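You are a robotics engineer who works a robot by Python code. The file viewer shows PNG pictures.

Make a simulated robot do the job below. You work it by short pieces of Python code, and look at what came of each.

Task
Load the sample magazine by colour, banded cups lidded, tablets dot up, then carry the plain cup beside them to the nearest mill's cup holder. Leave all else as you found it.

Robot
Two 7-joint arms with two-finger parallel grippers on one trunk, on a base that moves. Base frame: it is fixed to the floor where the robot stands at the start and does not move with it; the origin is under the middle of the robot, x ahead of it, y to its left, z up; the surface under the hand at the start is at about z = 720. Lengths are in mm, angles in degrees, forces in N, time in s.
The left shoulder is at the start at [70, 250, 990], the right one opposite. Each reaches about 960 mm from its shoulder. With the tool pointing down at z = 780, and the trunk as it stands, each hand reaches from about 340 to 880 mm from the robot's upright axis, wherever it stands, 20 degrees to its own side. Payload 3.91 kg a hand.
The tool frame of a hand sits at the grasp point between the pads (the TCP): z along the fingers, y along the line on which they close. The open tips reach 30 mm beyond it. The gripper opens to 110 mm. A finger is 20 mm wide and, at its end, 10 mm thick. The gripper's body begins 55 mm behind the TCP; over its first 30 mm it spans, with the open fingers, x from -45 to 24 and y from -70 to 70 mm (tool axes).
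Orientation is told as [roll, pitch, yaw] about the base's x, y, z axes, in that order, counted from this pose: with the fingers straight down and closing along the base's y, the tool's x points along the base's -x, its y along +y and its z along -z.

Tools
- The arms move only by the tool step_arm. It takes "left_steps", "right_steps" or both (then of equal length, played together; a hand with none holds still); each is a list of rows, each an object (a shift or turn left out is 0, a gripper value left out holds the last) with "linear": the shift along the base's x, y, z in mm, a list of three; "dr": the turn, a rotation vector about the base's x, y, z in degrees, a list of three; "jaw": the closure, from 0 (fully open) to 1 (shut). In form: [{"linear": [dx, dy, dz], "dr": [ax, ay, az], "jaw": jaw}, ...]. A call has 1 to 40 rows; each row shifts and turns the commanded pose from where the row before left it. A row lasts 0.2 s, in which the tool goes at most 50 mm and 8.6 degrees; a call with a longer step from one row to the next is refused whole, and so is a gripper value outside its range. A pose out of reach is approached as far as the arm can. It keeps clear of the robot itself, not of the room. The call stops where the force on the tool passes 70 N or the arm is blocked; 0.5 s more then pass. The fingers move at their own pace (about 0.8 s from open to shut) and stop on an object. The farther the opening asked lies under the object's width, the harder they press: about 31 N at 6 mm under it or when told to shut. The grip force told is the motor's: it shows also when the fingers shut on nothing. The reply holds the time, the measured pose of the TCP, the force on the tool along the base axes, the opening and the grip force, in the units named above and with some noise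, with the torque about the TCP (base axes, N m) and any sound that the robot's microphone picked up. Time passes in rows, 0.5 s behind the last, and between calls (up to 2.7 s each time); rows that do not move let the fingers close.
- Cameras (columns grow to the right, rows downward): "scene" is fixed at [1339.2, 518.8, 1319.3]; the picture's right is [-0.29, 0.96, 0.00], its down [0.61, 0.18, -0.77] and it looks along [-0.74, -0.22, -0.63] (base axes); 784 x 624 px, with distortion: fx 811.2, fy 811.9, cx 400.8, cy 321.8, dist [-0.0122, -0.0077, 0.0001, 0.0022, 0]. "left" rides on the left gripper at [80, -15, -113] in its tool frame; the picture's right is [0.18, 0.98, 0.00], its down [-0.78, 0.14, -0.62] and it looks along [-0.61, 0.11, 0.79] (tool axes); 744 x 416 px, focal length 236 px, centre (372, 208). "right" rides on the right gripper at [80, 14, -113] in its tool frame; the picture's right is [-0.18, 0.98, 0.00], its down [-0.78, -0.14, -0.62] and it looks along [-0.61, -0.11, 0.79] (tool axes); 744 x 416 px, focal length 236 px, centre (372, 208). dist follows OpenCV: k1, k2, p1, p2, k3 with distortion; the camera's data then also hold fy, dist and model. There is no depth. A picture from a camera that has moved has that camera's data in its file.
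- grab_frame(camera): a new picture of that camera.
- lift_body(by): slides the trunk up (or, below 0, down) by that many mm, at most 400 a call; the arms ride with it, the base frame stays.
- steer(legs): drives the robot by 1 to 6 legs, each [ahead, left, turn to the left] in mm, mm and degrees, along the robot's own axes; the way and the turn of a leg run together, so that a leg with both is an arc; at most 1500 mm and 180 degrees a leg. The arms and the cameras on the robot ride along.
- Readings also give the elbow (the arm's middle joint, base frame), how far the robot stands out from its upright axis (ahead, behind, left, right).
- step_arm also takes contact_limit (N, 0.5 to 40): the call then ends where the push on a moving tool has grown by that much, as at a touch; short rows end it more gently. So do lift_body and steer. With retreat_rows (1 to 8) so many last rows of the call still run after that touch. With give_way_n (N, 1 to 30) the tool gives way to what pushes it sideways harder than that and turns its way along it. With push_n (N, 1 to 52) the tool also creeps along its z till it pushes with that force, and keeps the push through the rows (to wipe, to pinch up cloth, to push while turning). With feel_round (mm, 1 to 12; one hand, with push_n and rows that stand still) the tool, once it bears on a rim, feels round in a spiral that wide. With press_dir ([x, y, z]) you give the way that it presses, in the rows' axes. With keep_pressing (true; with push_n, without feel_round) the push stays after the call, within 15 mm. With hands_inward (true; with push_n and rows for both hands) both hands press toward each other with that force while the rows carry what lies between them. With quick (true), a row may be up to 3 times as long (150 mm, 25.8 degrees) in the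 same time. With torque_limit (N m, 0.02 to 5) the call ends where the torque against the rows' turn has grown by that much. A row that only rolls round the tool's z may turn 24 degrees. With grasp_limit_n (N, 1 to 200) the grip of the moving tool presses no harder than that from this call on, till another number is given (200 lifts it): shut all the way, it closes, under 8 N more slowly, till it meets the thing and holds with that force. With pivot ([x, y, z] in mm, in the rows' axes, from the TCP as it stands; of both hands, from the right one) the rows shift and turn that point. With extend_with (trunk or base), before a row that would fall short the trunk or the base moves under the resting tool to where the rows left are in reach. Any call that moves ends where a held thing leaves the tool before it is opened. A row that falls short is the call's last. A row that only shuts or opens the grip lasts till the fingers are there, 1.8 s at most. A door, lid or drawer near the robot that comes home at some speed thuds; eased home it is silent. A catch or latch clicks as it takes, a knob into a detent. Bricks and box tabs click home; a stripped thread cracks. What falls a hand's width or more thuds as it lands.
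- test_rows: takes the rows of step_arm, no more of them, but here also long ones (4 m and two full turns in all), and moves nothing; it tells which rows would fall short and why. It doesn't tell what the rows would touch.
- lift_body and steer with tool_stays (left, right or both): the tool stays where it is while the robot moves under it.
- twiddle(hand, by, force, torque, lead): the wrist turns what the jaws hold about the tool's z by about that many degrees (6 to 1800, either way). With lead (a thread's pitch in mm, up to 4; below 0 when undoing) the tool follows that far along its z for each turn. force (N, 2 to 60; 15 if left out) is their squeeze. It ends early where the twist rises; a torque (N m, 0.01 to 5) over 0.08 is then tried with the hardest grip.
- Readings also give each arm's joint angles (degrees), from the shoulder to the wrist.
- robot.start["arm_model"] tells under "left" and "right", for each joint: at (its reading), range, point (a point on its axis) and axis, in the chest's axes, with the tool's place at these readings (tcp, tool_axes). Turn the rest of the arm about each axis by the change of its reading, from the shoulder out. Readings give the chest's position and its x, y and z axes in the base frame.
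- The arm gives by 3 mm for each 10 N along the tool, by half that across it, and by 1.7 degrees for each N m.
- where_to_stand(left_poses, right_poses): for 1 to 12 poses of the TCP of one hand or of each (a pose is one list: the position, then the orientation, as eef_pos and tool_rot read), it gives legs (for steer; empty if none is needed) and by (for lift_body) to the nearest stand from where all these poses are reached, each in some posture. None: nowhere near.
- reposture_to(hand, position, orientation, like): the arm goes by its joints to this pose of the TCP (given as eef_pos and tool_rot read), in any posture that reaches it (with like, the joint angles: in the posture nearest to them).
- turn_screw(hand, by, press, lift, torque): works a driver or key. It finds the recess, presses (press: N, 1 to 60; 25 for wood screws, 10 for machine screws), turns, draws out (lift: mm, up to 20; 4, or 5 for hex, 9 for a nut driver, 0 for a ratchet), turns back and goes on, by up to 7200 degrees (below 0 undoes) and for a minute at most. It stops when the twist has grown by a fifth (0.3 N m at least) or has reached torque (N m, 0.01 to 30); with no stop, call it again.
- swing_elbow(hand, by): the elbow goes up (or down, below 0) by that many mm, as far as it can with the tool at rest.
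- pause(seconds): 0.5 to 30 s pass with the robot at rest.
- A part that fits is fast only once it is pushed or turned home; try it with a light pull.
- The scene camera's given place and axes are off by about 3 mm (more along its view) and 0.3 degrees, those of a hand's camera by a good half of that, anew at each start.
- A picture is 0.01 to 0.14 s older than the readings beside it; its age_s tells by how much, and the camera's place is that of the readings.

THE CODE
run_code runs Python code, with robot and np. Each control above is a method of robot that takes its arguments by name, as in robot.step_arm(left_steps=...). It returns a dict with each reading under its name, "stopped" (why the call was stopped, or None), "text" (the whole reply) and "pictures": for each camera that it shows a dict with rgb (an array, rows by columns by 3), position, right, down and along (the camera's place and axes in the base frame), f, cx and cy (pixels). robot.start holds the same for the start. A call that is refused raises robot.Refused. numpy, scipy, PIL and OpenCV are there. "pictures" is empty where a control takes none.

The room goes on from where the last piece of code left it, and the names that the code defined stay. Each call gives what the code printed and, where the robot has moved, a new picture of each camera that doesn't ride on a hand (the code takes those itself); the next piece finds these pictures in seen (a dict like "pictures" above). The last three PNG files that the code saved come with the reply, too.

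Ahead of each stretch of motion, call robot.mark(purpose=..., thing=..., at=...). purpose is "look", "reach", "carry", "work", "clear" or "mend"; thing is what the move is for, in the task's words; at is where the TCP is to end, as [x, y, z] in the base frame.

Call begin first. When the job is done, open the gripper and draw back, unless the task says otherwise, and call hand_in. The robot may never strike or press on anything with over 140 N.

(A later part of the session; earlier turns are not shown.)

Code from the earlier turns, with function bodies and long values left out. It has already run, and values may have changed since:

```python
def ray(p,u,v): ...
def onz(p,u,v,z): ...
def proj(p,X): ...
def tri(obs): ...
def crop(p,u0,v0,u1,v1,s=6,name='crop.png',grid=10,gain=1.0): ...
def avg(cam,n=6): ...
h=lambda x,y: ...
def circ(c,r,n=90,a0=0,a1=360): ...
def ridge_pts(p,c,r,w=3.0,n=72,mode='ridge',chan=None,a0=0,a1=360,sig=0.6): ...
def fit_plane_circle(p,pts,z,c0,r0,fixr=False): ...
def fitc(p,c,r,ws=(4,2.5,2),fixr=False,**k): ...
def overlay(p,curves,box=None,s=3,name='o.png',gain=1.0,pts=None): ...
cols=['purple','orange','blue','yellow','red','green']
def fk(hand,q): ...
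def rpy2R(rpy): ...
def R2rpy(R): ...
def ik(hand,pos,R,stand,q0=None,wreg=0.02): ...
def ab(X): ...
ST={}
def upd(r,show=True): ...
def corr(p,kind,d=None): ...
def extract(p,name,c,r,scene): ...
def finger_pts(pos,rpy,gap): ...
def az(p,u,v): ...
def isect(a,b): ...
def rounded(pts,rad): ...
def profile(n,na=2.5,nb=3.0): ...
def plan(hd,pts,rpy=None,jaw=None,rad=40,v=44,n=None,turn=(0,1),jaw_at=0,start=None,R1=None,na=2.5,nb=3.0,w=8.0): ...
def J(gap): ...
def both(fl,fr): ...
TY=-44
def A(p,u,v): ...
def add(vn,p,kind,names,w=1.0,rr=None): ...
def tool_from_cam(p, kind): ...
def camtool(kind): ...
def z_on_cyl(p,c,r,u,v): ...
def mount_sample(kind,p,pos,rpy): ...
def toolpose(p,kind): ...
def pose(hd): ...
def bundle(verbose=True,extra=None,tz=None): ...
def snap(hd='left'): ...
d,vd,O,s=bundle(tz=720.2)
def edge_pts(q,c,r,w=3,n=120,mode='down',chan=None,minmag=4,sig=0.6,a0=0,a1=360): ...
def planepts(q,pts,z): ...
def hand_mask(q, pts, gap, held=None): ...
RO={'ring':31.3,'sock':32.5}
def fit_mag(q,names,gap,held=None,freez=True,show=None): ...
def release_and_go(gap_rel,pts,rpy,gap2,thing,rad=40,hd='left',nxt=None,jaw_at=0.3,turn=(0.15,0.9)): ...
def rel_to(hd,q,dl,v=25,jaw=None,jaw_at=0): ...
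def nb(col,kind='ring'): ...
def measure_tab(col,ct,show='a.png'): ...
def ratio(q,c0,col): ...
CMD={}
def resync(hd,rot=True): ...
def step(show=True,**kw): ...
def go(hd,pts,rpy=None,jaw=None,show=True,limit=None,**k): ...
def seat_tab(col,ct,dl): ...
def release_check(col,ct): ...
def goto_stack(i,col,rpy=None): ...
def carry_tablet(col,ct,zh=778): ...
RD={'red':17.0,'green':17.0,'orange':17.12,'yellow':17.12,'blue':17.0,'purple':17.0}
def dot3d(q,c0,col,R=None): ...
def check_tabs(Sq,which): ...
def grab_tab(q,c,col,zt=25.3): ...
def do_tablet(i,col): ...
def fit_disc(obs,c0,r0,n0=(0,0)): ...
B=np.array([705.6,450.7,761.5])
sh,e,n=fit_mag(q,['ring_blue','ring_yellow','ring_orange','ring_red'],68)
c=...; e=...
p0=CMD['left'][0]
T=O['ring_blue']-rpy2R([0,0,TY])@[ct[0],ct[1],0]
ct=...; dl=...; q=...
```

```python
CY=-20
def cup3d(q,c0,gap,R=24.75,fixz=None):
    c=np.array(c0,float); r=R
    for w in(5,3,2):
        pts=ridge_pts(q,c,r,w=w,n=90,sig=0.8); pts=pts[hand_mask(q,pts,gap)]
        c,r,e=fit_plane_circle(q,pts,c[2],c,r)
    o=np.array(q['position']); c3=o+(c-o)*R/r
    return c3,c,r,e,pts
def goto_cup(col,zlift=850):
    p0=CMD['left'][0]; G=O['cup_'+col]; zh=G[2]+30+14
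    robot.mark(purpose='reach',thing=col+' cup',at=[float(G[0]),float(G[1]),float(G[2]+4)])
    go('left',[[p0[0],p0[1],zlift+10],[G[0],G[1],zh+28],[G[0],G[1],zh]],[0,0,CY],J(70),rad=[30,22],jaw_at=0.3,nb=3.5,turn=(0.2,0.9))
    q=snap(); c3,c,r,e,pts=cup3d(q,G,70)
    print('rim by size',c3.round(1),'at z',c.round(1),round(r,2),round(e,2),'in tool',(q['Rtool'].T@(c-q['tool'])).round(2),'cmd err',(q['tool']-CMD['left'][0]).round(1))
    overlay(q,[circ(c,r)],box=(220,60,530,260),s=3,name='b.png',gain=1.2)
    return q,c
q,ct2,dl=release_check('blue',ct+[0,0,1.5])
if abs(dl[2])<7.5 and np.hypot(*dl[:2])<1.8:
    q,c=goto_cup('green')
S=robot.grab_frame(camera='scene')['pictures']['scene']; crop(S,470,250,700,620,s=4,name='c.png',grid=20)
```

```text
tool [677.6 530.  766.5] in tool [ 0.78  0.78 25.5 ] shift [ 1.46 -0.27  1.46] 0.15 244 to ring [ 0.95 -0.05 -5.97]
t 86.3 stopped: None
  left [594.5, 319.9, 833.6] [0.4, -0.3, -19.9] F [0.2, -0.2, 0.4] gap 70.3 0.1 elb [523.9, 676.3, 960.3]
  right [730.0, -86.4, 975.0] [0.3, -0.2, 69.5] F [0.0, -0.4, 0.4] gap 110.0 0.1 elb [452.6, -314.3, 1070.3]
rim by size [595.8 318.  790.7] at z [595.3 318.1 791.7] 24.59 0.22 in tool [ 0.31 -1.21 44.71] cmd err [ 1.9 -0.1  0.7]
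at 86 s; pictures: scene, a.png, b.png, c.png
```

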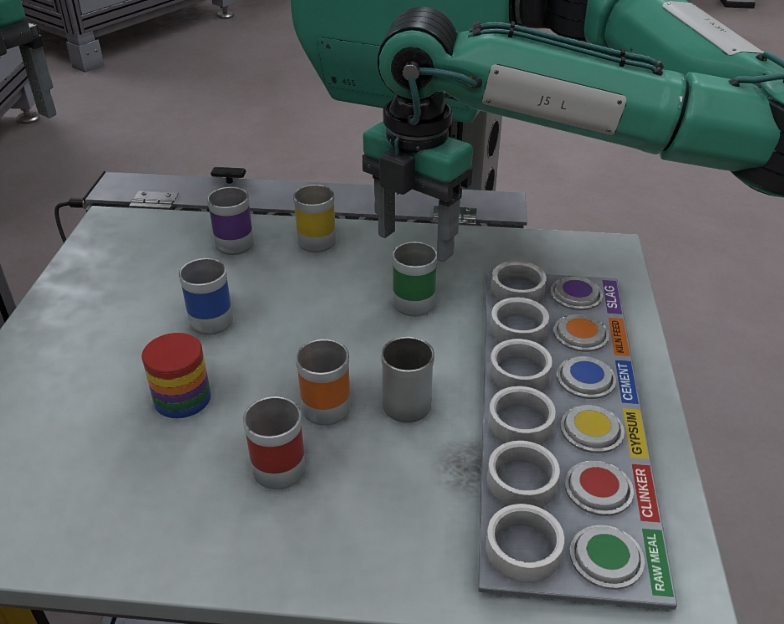

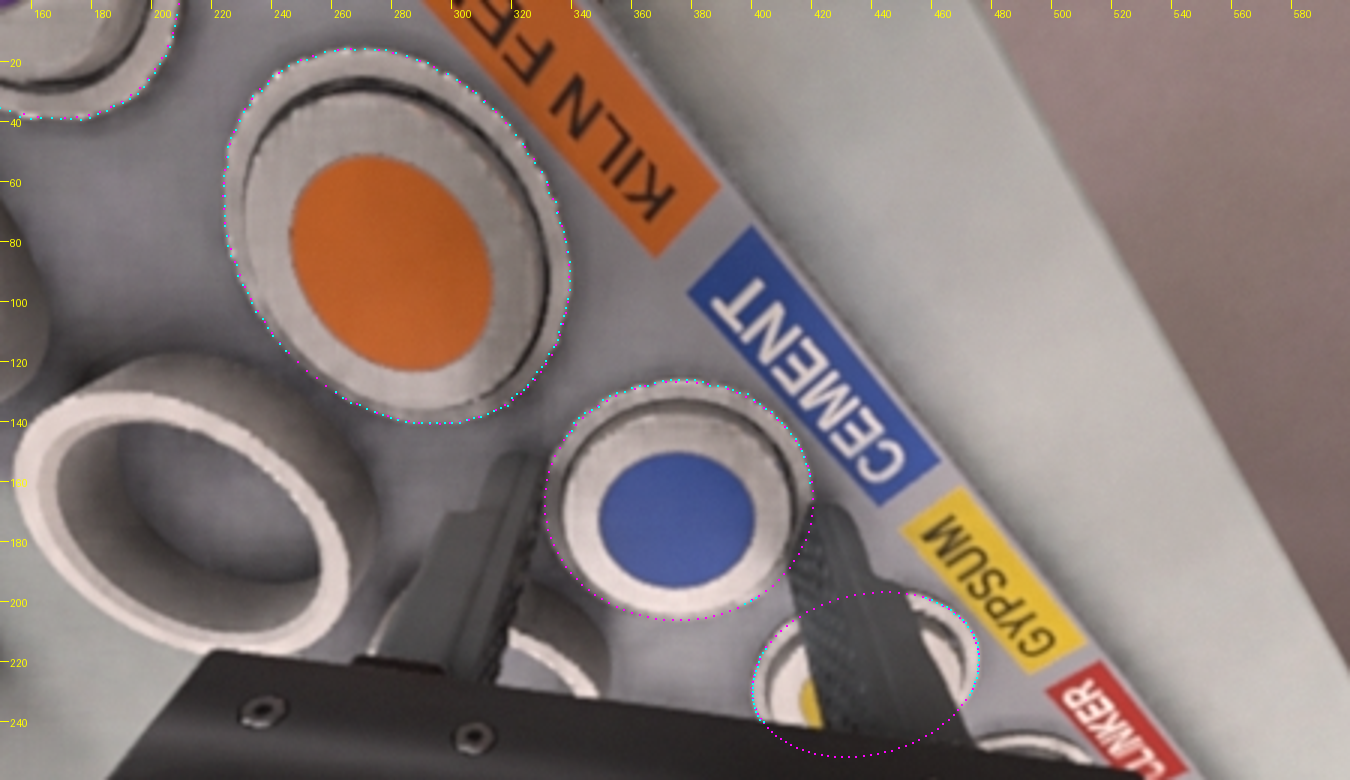

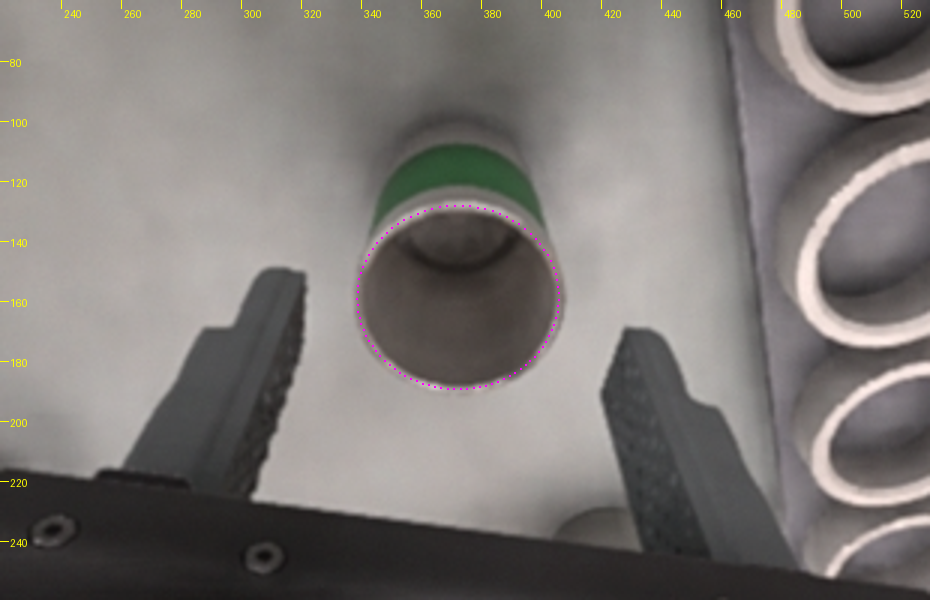

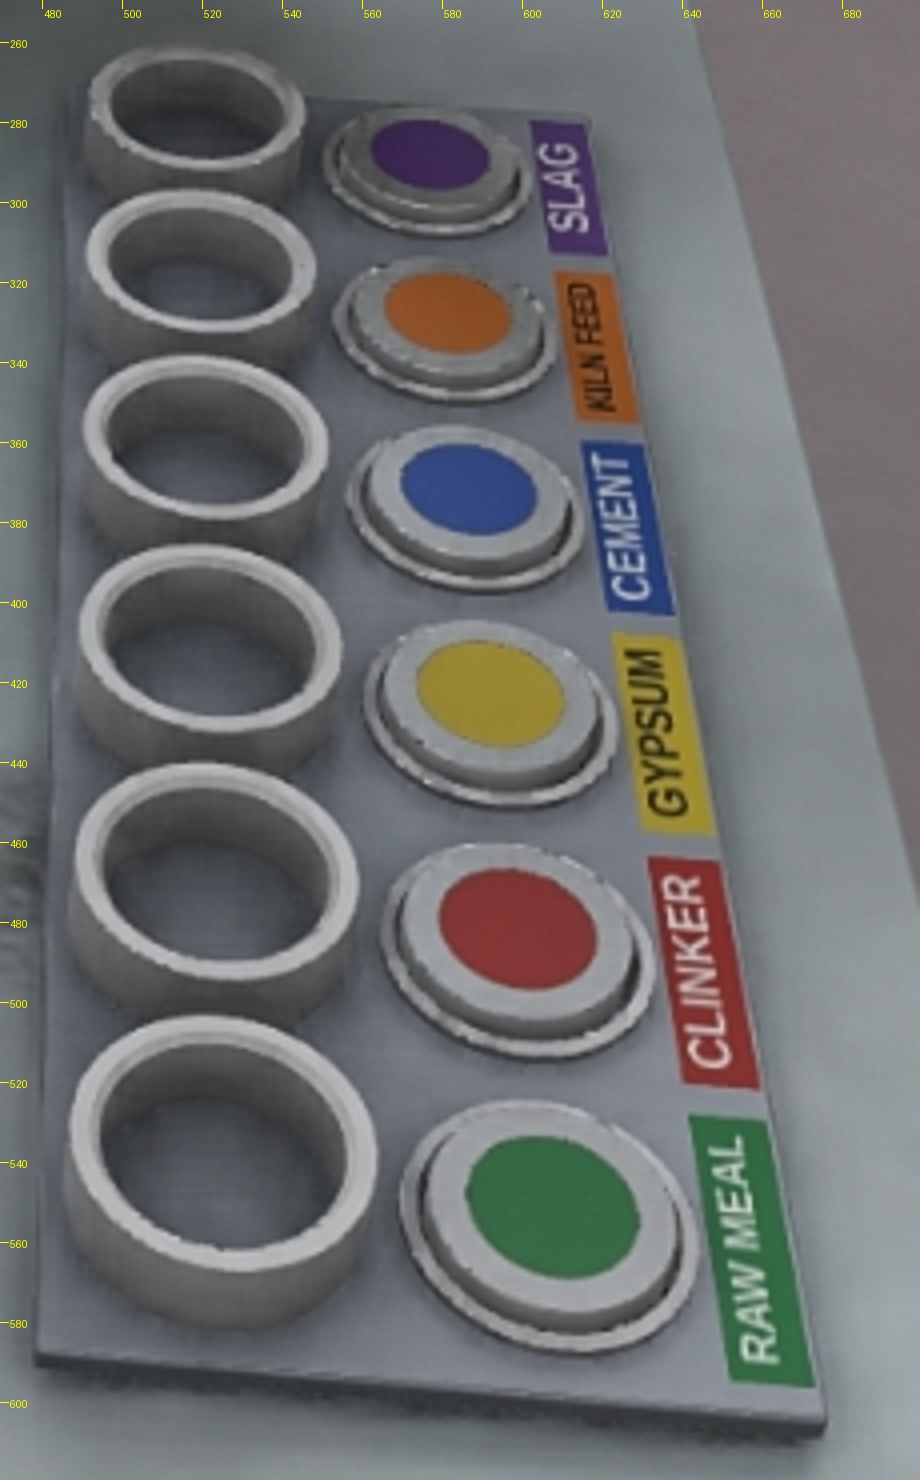

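```python
def grab_cup(q,c,col):
    dl=c-q['tool']+[0,0,5]; dl[:2]*=0.7
    go('left',[CMD['left'][0]+dl],None,J(62),v=20,jaw_at=0.6,na=1.5,nb=2,show=False)
    step(left_steps=[{'jaw':J(42)}],show=False)
    q=snap(); c3,c,r,e,pts=cup3d(q,c,ST['left_finger_gap']); ct=q['Rtool'].T@(c3-q['tool'])
    print('held',ct.round(2),'at z',(q['Rtool'].T@(c-q['tool'])).round(2),round(r,2),round(e,2),'gap',ST['left_finger_gap'],ST['left_finger_force'],'tcp z',q['tool'][2].round(1),ST['left_eef_pos'][2])
    overlay(q,[circ(c,r)],box=(280,90,470,240),s=4,name='b.png',gain=1.2,pts=pts)
    return q,ct
q,ct=grab_cup(q,c,'green')
```

```text
held [-0.96 -0.36  7.06] at z [-0.07 -0.53  5.74] 24.48 0.16 gap 50.9 19.0 tcp z 797.5 796.4
at 89 s; pictures: scene, b.png
```

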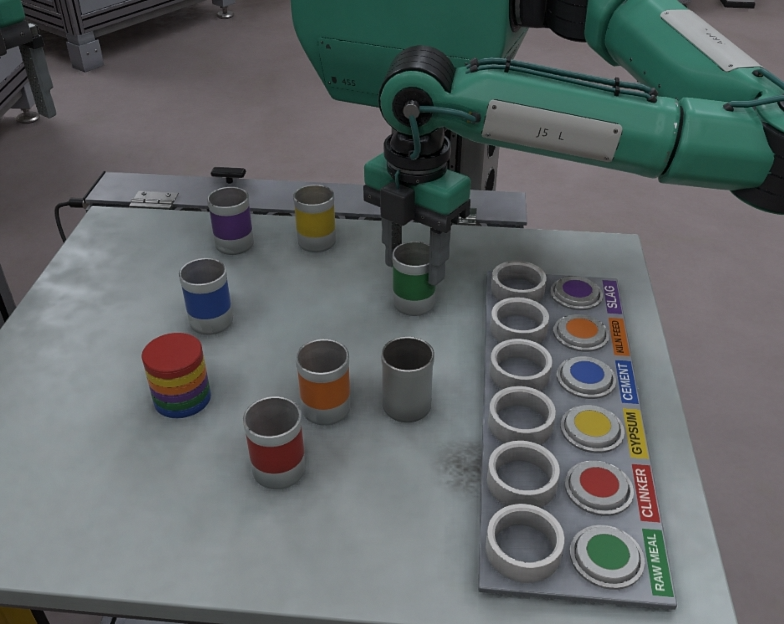

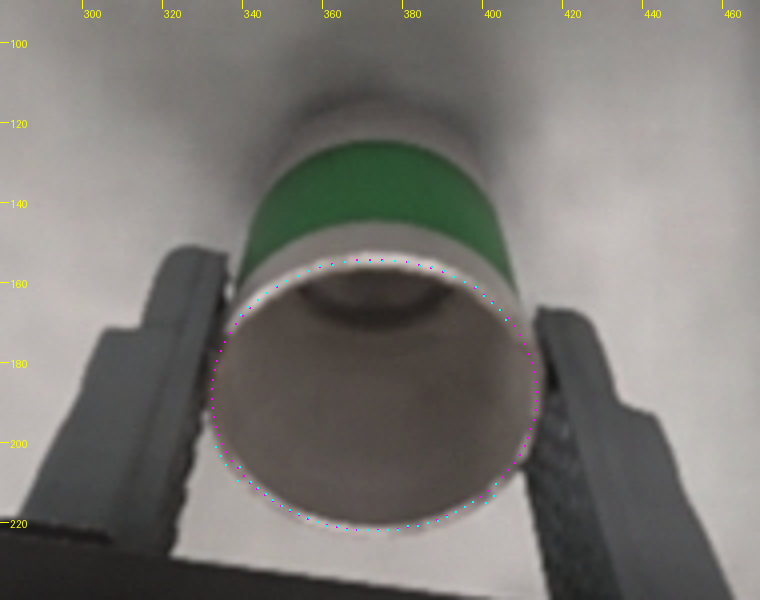

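```python
CUPH=70.7; RO['sock']=31.6
def measure_cup(col,ct,show='a.png',filled=()):
    q=snap(); gap=ST['left_finger_gap']
    c3,c,r,e,pts=cup3d(q,q['tool']+q['Rtool']@ct,gap,R=24.6); ct2=q['Rtool'].T@(c3-q['tool'])
    i=cols.index(col); names=['ring_'+cols[j] for j in(i-1,i,i+1) if 0<=j<6]+['sock_'+cols[j] for j in(i-1,i) if 0<=j<6 and cols[j] not in filled]
    sh,e,n=fit_mag(q,names,gap,(26,ct2[2],ct2[2]+CUPH),show=show)
    bot=c3+q['Rtool']@[0,0,CUPH]*np.array([0.5,0.5,1])
    dl=O['sock_'+col]+sh-bot
    print('tool',q['tool'].round(1),R2rpy(q['Rtool']).round(1),'in tool',ct2.round(2),'shift',sh.round(2),round(e,2),n,'bottom to socket',dl.round(2),'cmd err',(q['tool']-CMD['left'][0]).round(1))
    return q,ct2,dl
def carry_cup(col,ct,zc=890,via=None):
    p0=CMD['left'][0]; T=O['sock_'+col]-rpy2R([0,0,CY])@[ct[0],ct[1],0]; zh=T[2]+9+CUPH+ct[2]
    robot.mark(purpose='carry',thing=col+' cup',at=[float(T[0]),float(T[1]),float(731+CUPH+ct[2])])
    go('left',[[p0[0],p0[1],zc]]+(via or [])+[[T[0],T[1],zc],[T[0],T[1],zh]],[0,0,CY],rad=[35]+[60]*len(via or [])+[30],nb=4)
    return measure_cup(col,ct)
ct=np.array([-0.5,-0.4,6.2])
q,ct,dl=carry_cup('green',ct)
```

```text
t 91.9 stopped: None
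  left [906.1, 504.1, 834.4] [0.1, 0.0, -20.0] F [0.4, -0.8, -1.6] gap 50.9 18.0 elb [551.0, 629.3, 988.8]
  right [730.1, -86.1, 975.1] [0.3, -0.2, 69.5] F [0.1, 0.5, 1.0] gap 110.0 0.0 elb [452.0, -314.9, 1073.2]
tool [907.3 506.3 836.7] [  0.2  -0.  -19.9] in tool [-0.23 -0.72  5.35] shift [1.24 1.43 0.11] 0.22 322 bottom to socket [ 1.73  0.34 -8.37] cmd err [-0.2  1.2 -1.4]
at 92 s; pictures: scene, a.png
```

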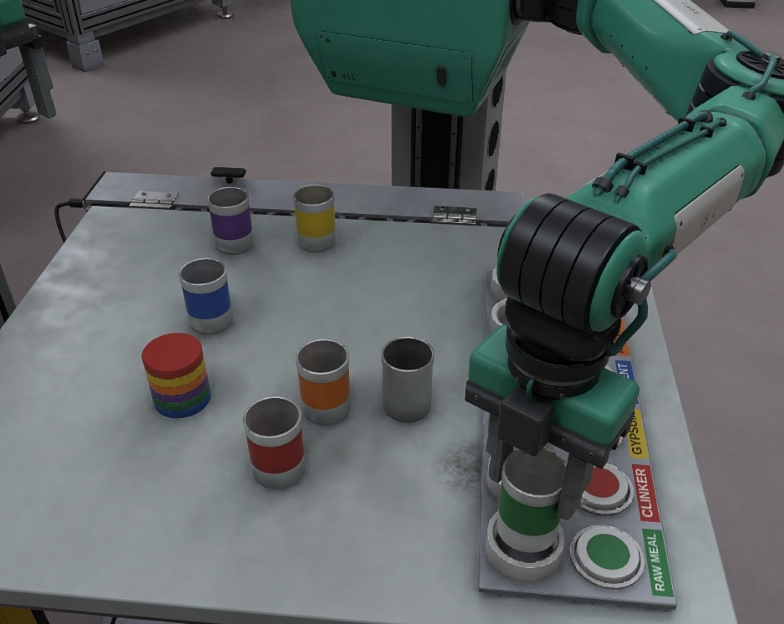

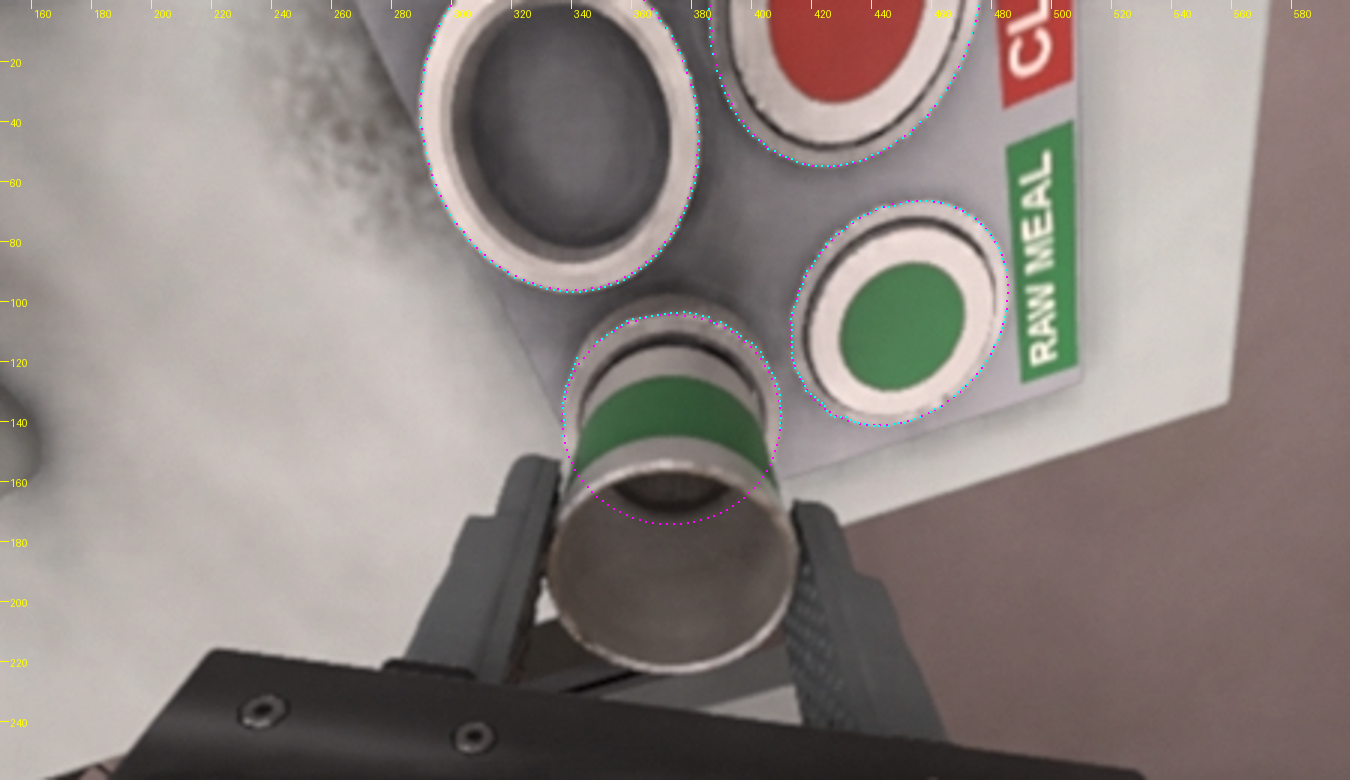

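```python
def seat_cup(col,ct,dl,filled=()):
    h_=-dl[2]
    rows=[{'linear':[dl[0]*0.7,dl[1]*0.7,-min(4,h_-3)]}]; rest=h_+19-min(4,h_-3); n=int(np.ceil(rest/4.8))
    rows+=[{'linear':[0,0,-rest/n]}]*n+[{'linear':[0,0,-2]}]*4
    r=step(left_steps=rows,contact_limit=4,show=False); print(r['left_wrist_force'],r['left_eef_pos'])
    return measure_cup(col,ct,filled=filled)
q,ct,dl=seat_cup('green',ct,dl)
```

```text
stopped: stopped in row 10 (left hand): the force on the tool changed
["stopped in row 10 (left hand): the force on the tool changed by as much as was asked; the commanded pose now lies on the row's line, as far along as the tool got"]
[-0.6, -1.6, -2.1] [908.0, 505.4, 808.3]
tool [909.2 505.5 809.8] [ -0.   -0.  -19.9] in tool [-0.22 -0.51  5.57] shift [ 1.37 -0.12  1.4 ] 0.19 280 bottom to socket [-0.07 -0.5  19.96] cmd err [0.5 0.  0.6]
at 94 s; pictures: scene, a.png
```

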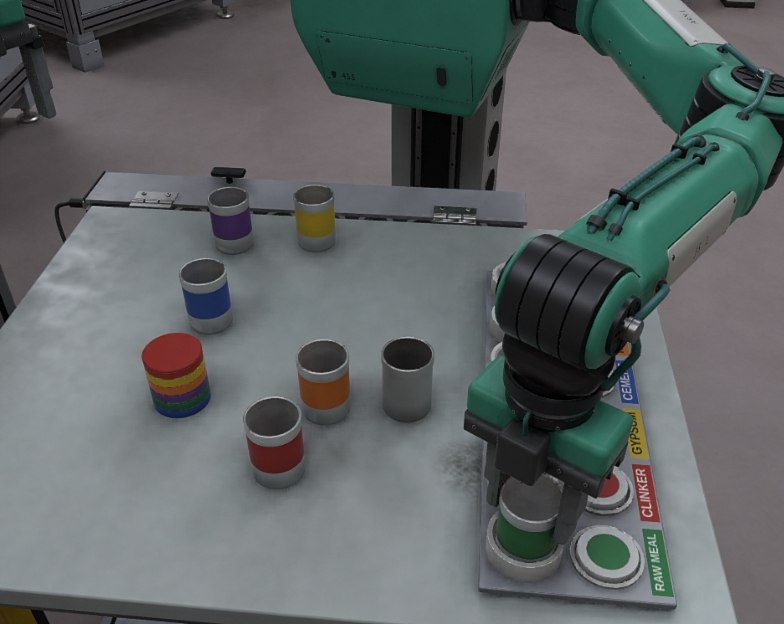

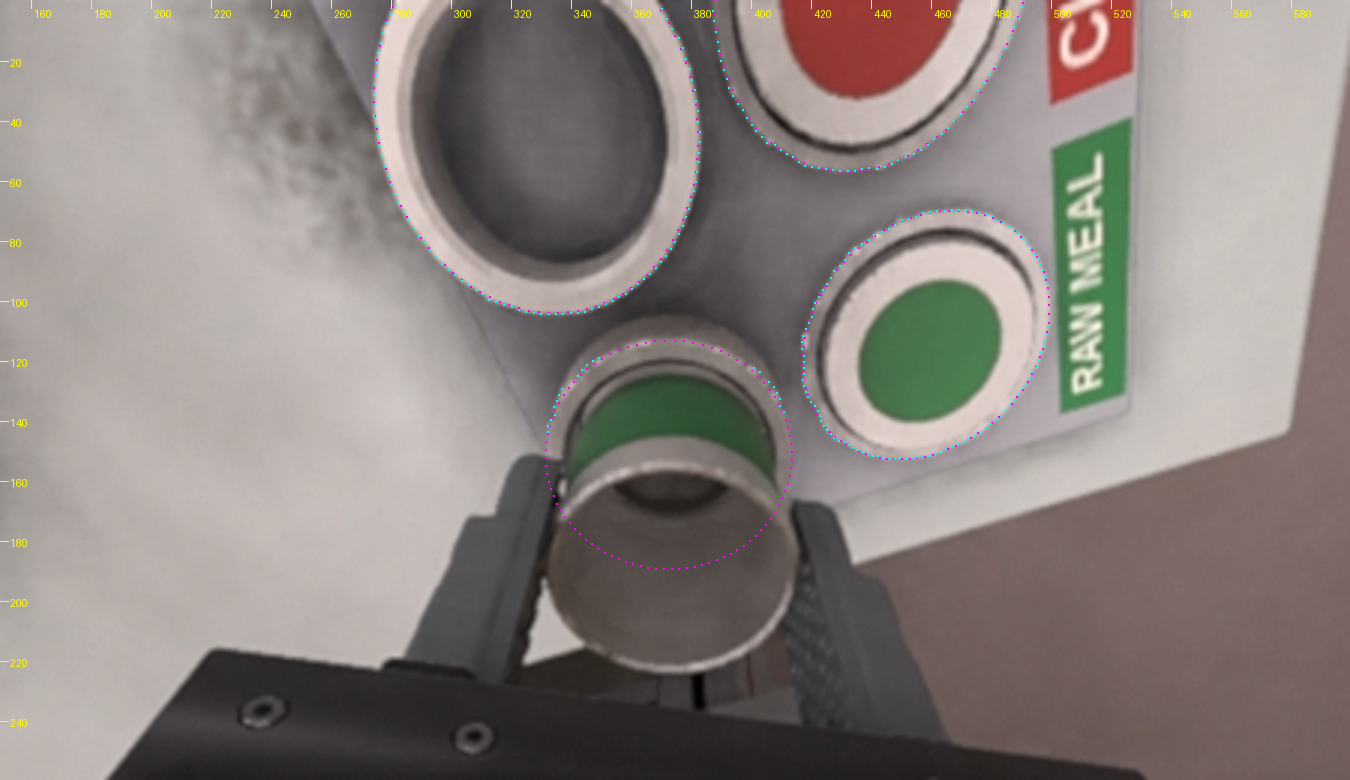

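```python
def let_go(thing,gap):
    p0=CMD['left'][0]
    robot.mark(purpose='clear',thing=thing,at=[float(p0[0]),float(p0[1]),865])
    step(left_steps=[{'jaw':J(gap)}],show=False)
def grab_cup(q,c,col):
    dl=c-q['tool']+[0,0,5]; dl[:2]*=0.7
    go('left',[CMD['left'][0]+dl],None,J(62),v=20,jaw_at=0.6,na=1.5,nb=2,show=False)
    step(left_steps=[{'jaw':J(42)}],show=False)
    q=snap(); c3,c,r,e,pts=cup3d(q,c,ST['left_finger_gap'],R=24.6); ct=q['Rtool'].T@((c3+c)/2-q['tool'])
    print('held',ct.round(2),round(r,2),round(e,2),'gap',ST['left_finger_gap'],ST['left_finger_force'])
    return q,ct
def do_cup(col,filled,zc=890,via=None):
    q,c=goto_cup(col,zlift=856)
    if np.hypot(*(c-O['cup_'+col])[:2])>4: print('CHECK place'); return q,None,None
    q,ct=grab_cup(q,c,col)
    if not(49.5<ST['left_finger_gap']<52.5 and abs(ct[0])<4): print('CHECK grip'); return q,ct,None
    p0=CMD['left'][0]; T=O['sock_'+col]+[0.7,0,0]-rpy2R([0,0,CY])@[ct[0],ct[1],0]; zh=T[2]+11+CUPH+ct[2]
    robot.mark(purpose='carry',thing=col+' cup',at=[float(T[0]),float(T[1]),float(732+CUPH+ct[2])])
    go('left',[[p0[0],p0[1],zc]]+(via or [])+[[T[0],T[1],zc],[T[0],T[1],zh]],[0,0,CY],rad=[35]+[60]*len(via or [])+[28],nb=4)
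    q,ct,dl=measure_cup(col,ct,filled=filled)
    if np.hypot(*dl[:2])>4.5: print('CHECK offset'); return q,ct,dl
    return seat_cup(col,ct,dl,filled)
let_go('green cup',66)
q,ct,dl=do_cup('red',['green'],zc=880)
```

```text
t 98.0 stopped: None
  left [877.3, 266.7, 833.4] [0.3, -0.2, -19.9] F [0.2, 0.3, -0.5] gap 69.9 0.0 elb [593.9, 507.2, 983.7]
  right [730.8, -87.0, 974.6] [0.3, -0.2, 69.5] F [-0.4, -0.1, 0.4] gap 110.0 0.1 elb [452.0, -311.1, 1065.6]
rim by size [879.9 267.2 790.6] at z [879.4 267.3 791.7] 24.58 0.2 in tool [-1.02  1.08 43.44] cmd err [-0.3 -0.7 -0.6]
held [ 0.12 -0.39  4.15] 24.85 0.19 gap 50.5 18.0
t 104.7 stopped: None
  left [836.5, 491.9, 836.3] [0.2, -0.2, -19.9] F [0.3, 0.4, -1.6] gap 50.5 19.0 elb [518.7, 681.4, 974.9]
  right [730.2, -86.3, 974.8] [0.3, -0.2, 69.6] F [0.2, 0.4, 0.0] gap 110.0 0.0 elb [449.0, -314.4, 1071.1]
tool [836.9 490.4 837.4] [  0.4  -0.1 -19.9] in tool [ 0.94 -0.65  2.68] shift [ 1.39 -0.83  1.61] 0.2 404 bottom to socket [  0.8   -0.53 -10.25] cmd err [ 0.6 -0.6 -0.6]
stopped: stopped in row 10 (left hand): the force on the tool changed
["stopped in row 10 (left hand): the force on the tool changed by as much as was asked; the commanded pose now lies on the row's line, as far along as the tool got"]
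[0.1, 1.0, -1.6] [836.5, 489.7, 805.8]
tool [836.9 490.2 807.5] [  0.3  -0.  -19.9] in tool [ 0.91 -0.69  2.61] shift [0.99 0.23 1.29] 0.18 366 bottom to socket [ 0.42  0.72 19.23] cmd err [0.1 0.2 0.7]
at 107 s; pictures: scene, b.png, a.png
```

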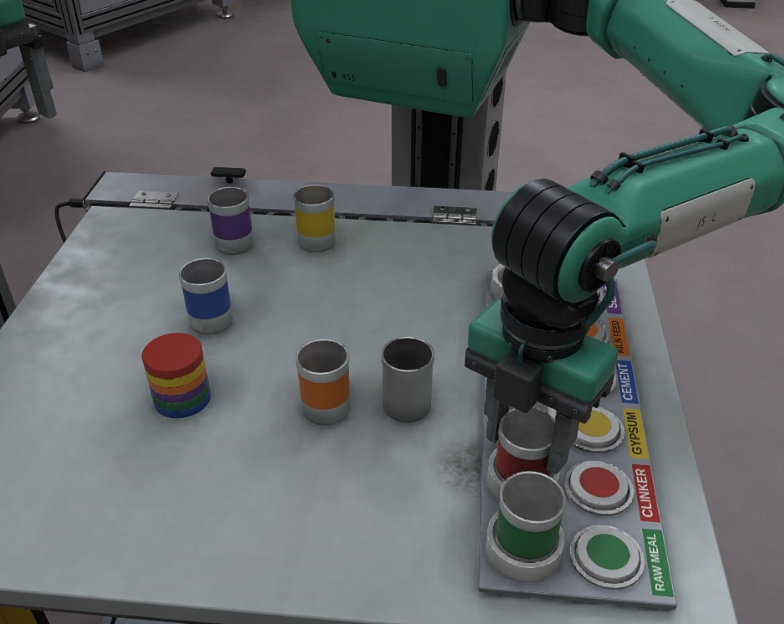

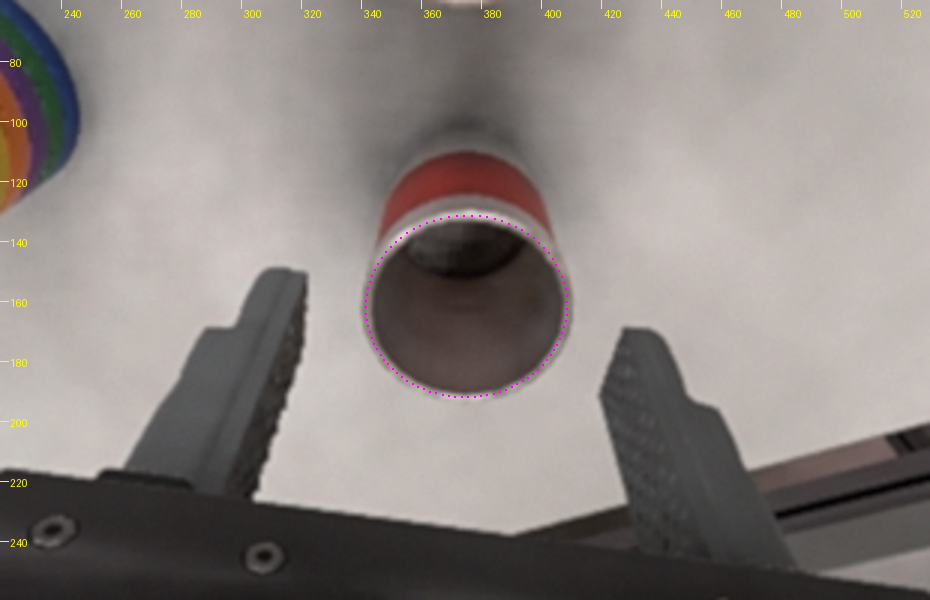

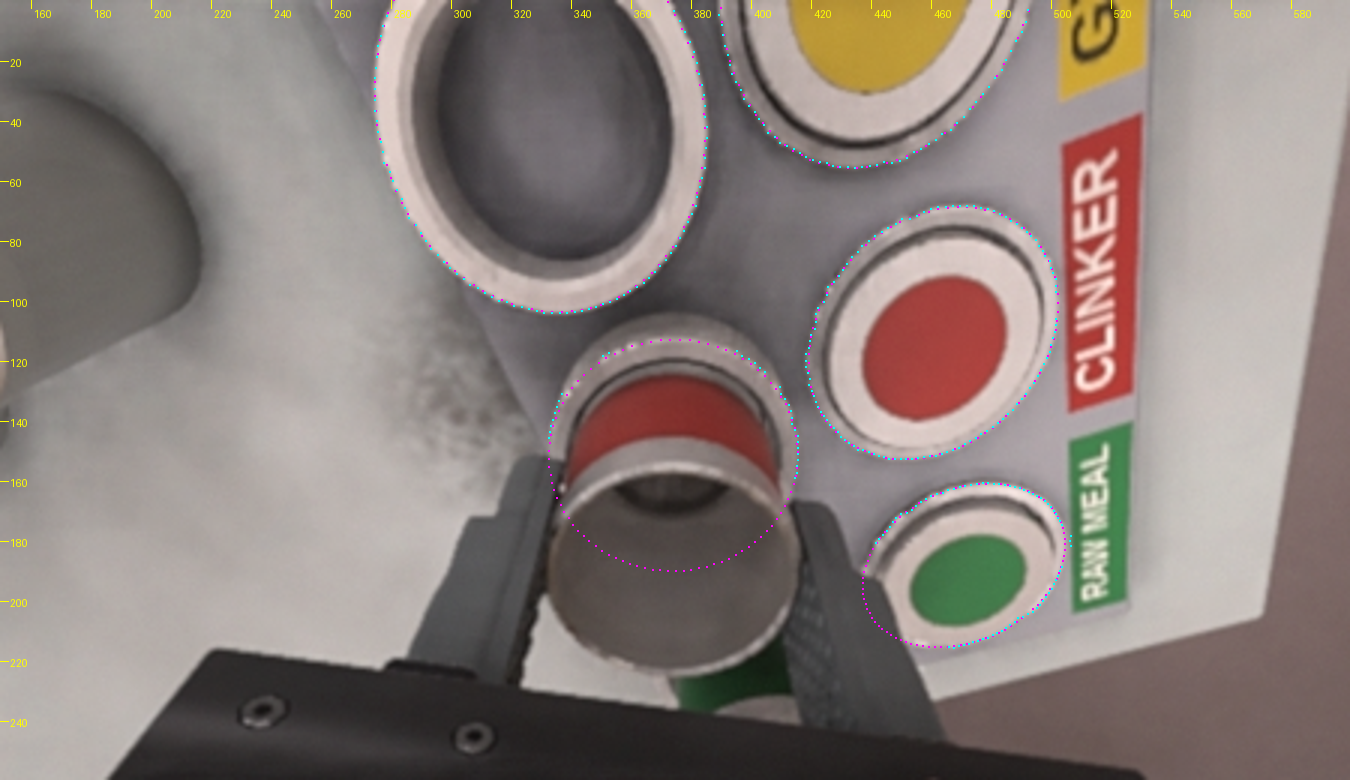

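```python
let_go('red cup',66)
q,ct,dl=do_cup('yellow',['green','red'],zc=882)
print(ST['left_joint angles'])
```

```text
t 112.0 stopped: None
  left [501.4, 161.3, 835.1] [0.5, -0.2, -19.8] F [-0.2, 0.3, 0.7] gap 70.0 0.0 elb [589.7, 515.3, 991.4]
  right [730.6, -86.5, 975.0] [0.3, -0.3, 69.5] F [0.1, -0.7, 0.0] gap 110.0 0.0 elb [450.0, -310.9, 1068.9]
rim by size [503.1 160.4 794.5] at z [504.5 160.2 791.7] 25.19 0.33 in tool [-1.78  0.16 45.34] cmd err [-0.4  0.2  1.3]
held [-0.46  0.55  3.62] 24.6 0.12 gap 51.9 19.2
t 118.4 stopped: None
  left [760.6, 476.9, 834.2] [0.1, 0.1, -19.8] F [0.4, -0.9, -1.5] gap 51.9 18.8 elb [481.8, 724.8, 980.6]
  right [731.2, -85.8, 975.8] [0.3, -0.2, 69.6] F [-0.3, -0.7, -0.2] gap 110.0 0.1 elb [450.8, -311.5, 1063.3]
tool [760.6 477.6 836. ] [  0.2  -0.  -19.9] in tool [-0.17 -0.41  3.24] shift [ 0.48 -0.35  0.79] 0.22 414 bottom to socket [ 2.56 -0.97 -9.08] cmd err [-2.2  1.3 -1.5]
stopped: stopped in row 11 (left hand): the force on the tool changed
["stopped in row 11 (left hand): the force on the tool changed by as much as was asked; the commanded pose now lies on the row's line, as far along as the tool got"]
[0.1, 0.6, -1.4] [765.1, 476.1, 806.7]
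tool [765.7 475.7 807.8] [  0.2  -0.  -19.9] in tool [-0.58 -0.1   3.91] shift [ 1.68 -0.54  1.47] 0.18 380 bottom to socket [-1.76  0.53 20.44] cmd err [ 0.2 -0.1  0.4]
[85.3, 51.7, -81.5, 92.4, 86.8, -94.8, 25.2]
at 121 s; pictures: scene, b.png, a.png
```

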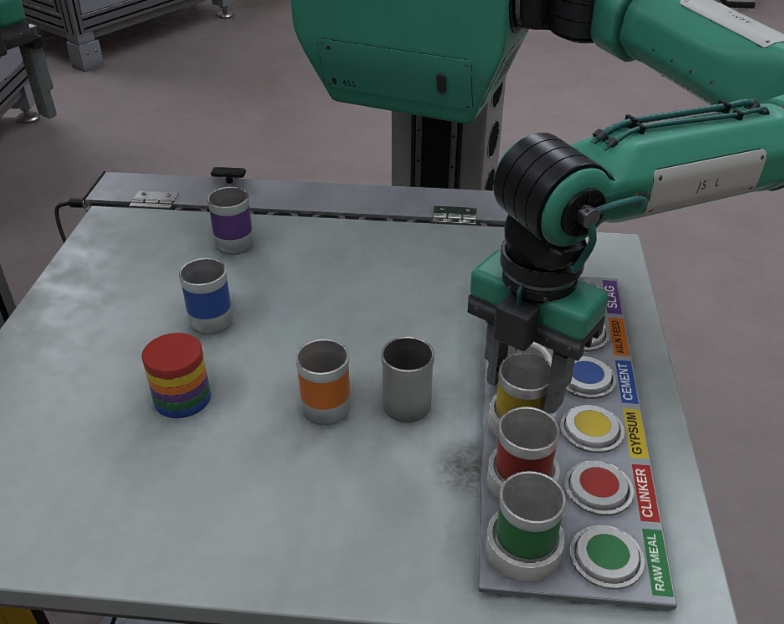

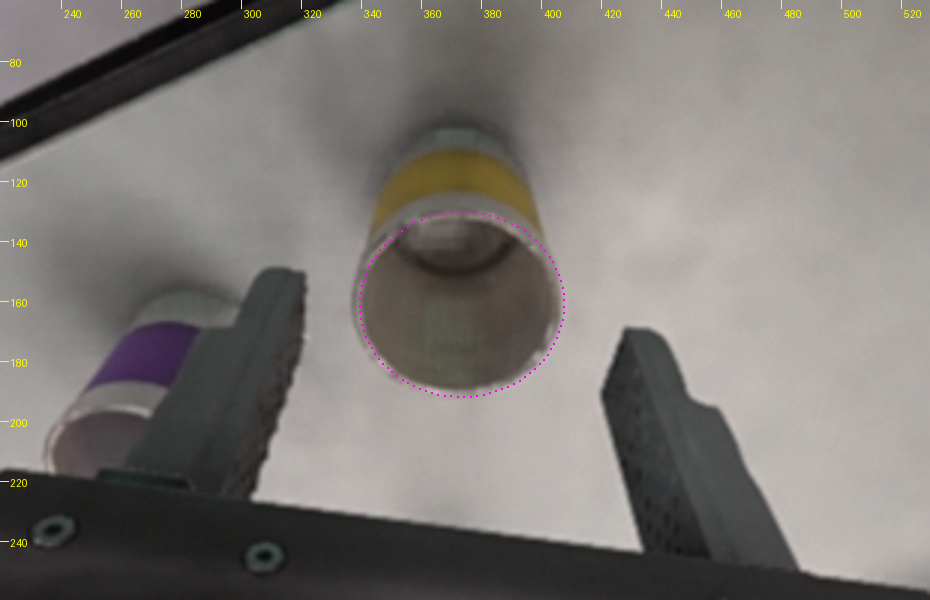

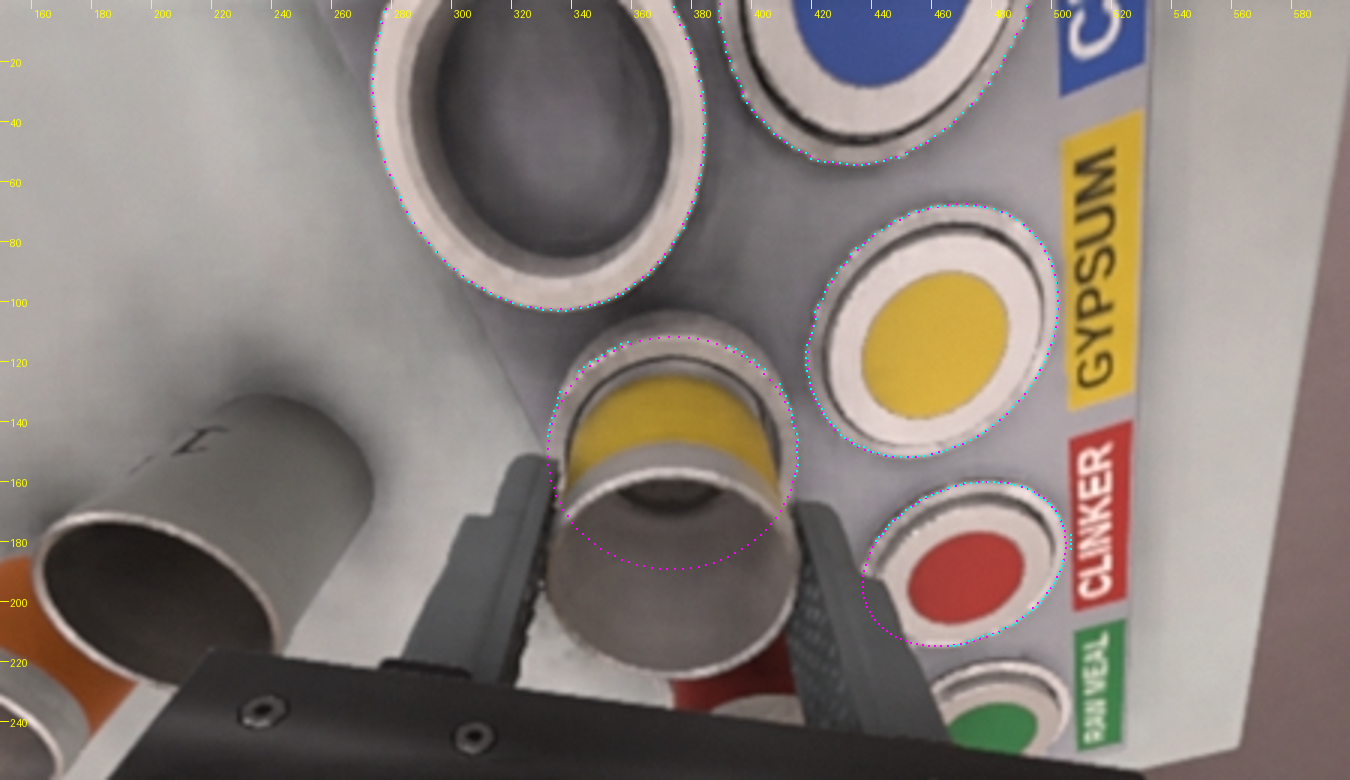

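```python
def blend(q,dl):
    # part of the offset is the arm's own lag, which goes away on the next move
    err=(q['tool']+np.array(ST['left_eef_pos'])+[0.8,0.3,0])/2-CMD['left'][0]
    return 0.75*dl[:2]+0.4*err[:2]
def seat_cup(col,ct,dl,filled=(),q=None):
    h_=-dl[2]; cx=blend(snap(),dl)
    rows=[{'linear':[cx[0],cx[1],-min(4,h_-3)]}]; rest=h_+18-min(4,h_-3); n=int(np.ceil(rest/4.8))
    rows+=[{'linear':[0,0,-rest/n]}]*n+[{'linear':[0,0,-2]}]*4
    r=step(left_steps=rows,contact_limit=4,show=False); print(r['left_wrist_force'],r['left_eef_pos'])
    return measure_cup(col,ct,filled=filled)
let_go('yellow cup',66)
q,ct,dl=do_cup('blue',['green','red','yellow'],zc=882)
```

```text
t 125.5 stopped: None
  left [694.0, 100.9, 835.3] [0.2, -0.2, -19.9] F [0.4, -0.8, 0.2] gap 69.7 0.1 elb [599.8, 461.2, 983.4]
  right [729.7, -86.8, 975.9] [0.3, -0.2, 69.6] F [-0.1, -0.9, 0.1] gap 110.0 0.1 elb [451.5, -314.4, 1065.9]
rim by size [695.6 103.5 790.4] at z [694.9 103.6 791.7] 24.54 0.26 in tool [ 0.34  1.82 45.03] cmd err [-0.4 -2.   1. ]
held [-1.9   0.07  3.92] 24.69 0.1 gap 50.8 18.7
t 131.9 stopped: None
  left [686.8, 465.8, 837.6] [-0.1, -0.2, -20.1] F [-0.4, 1.1, -2.1] gap 50.2 18.7 elb [454.3, 753.4, 976.3]
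  right [731.2, -85.0, 974.5] [0.2, -0.1, 69.5] F [0.2, 0.1, 0.8] gap 110.0 0.1 elb [451.8, -312.8, 1066.7]
tool [688.3 465.2 837.8] [ -0.1  -0.1 -19.9] in tool [-1.96 -0.25  5.3 ] shift [ 0.84 -1.1   0.97] 0.2 398 bottom to socket [ 1.03 -2.6  -8.69] cmd err [-0.9  1.9  0. ]
stopped: stopped in row 5 (left hand): the force on the tool changed 
[0.5, -0.1, -2.6] [687.8, 463.4, 821.2]
tool [688.2 462.8 822.5] [  0.   -0.2 -19.9] in tool [-1.36 -0.29  4.36] shift [ 0.29 -0.78 -0.37] 0.2 392 bottom to socket [ 1.08 -0.14  4.33] cmd err [ 0.2 -0.2  0.5]
at 133 s; pictures: scene, b.png, a.png
```

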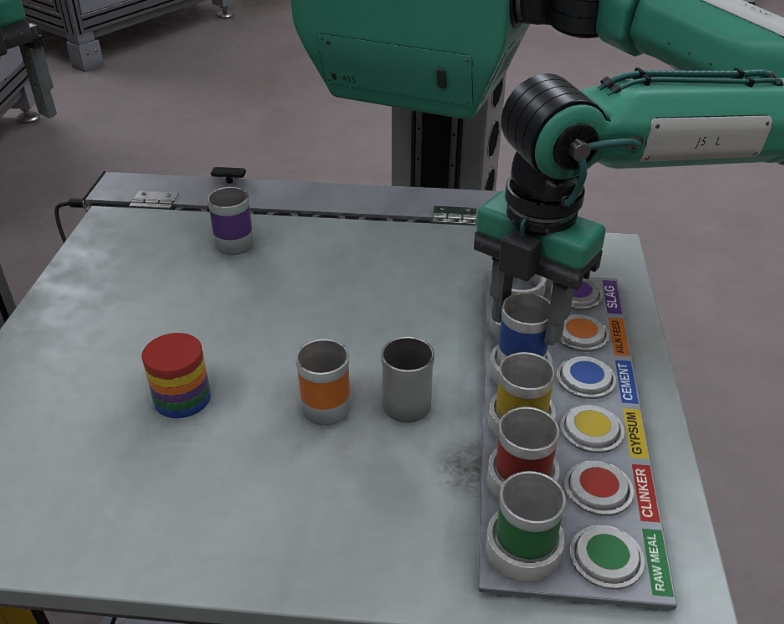

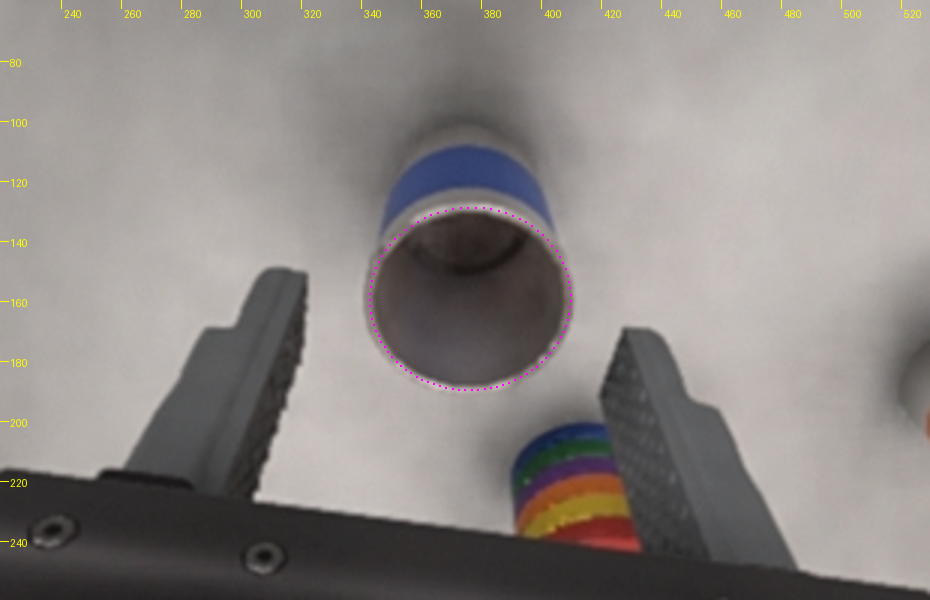

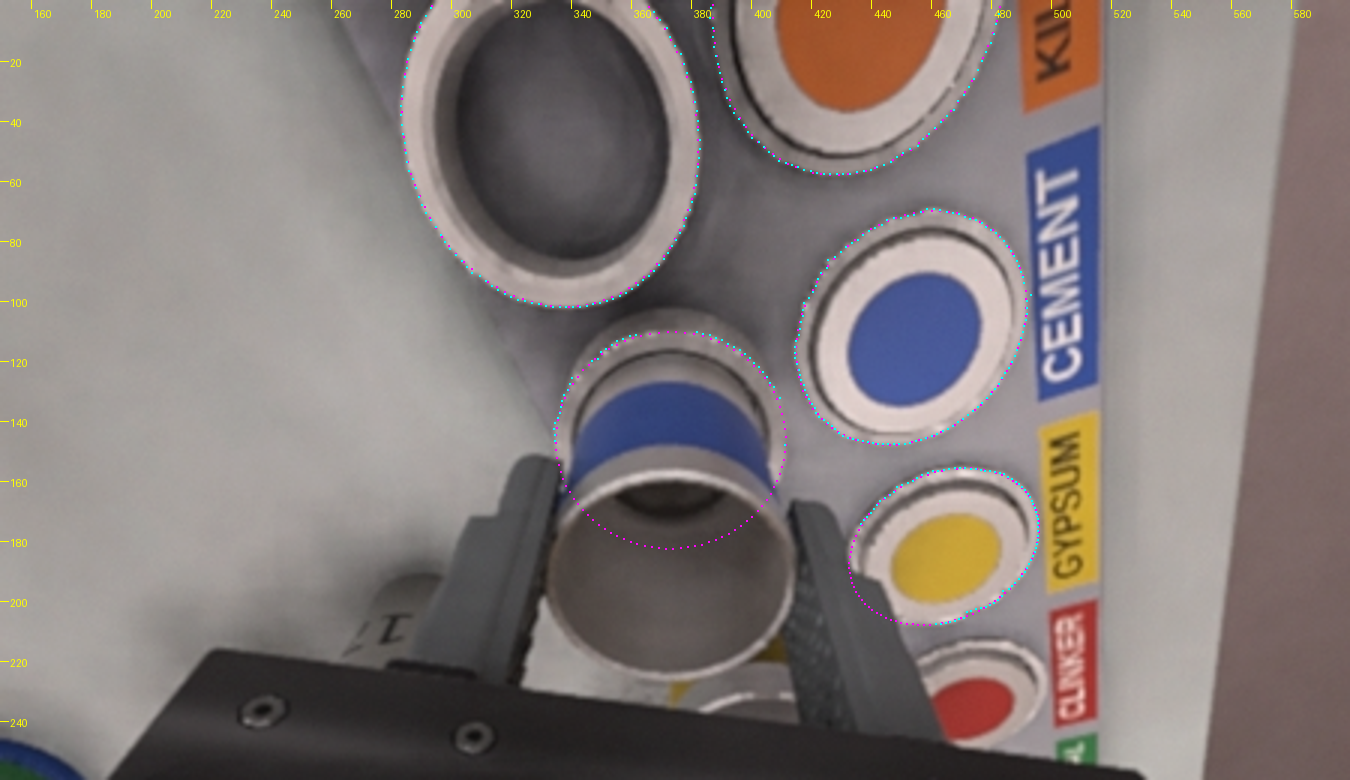

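```python
rows=[{'linear':[1.0,-0.3,-2]}]+[{'linear':[0,0,-4]}]*3+[{'linear':[0,0,-2]}]*4
r=step(left_steps=rows,contact_limit=5,show=False); print(r['left_wrist_force'],r['left_eef_pos'])
q,ct,dl=measure_cup('blue',ct,filled=['green','red','yellow'])
```

```text
stopped: stopped in row 8 (left hand): the force on the tool changed 
["stopped in row 8 (left hand): the force on the tool changed by as much as was asked; the commanded pose now lies on the row's line, as far along as the tool got"]
[-0.7, 0.8, -2.0] [688.8, 463.4, 806.1]
tool [689.4 462.5 809.3] [  0.1  -0.2 -19.9] in tool [-1.53 -0.24  4.61] shift [ 0.5  -0.56  2.03] 0.17 361 bottom to socket [-0.1   0.44 20.13] cmd err [ 0.3 -0.4  1.3]
at 136 s; pictures: scene, a.png
```

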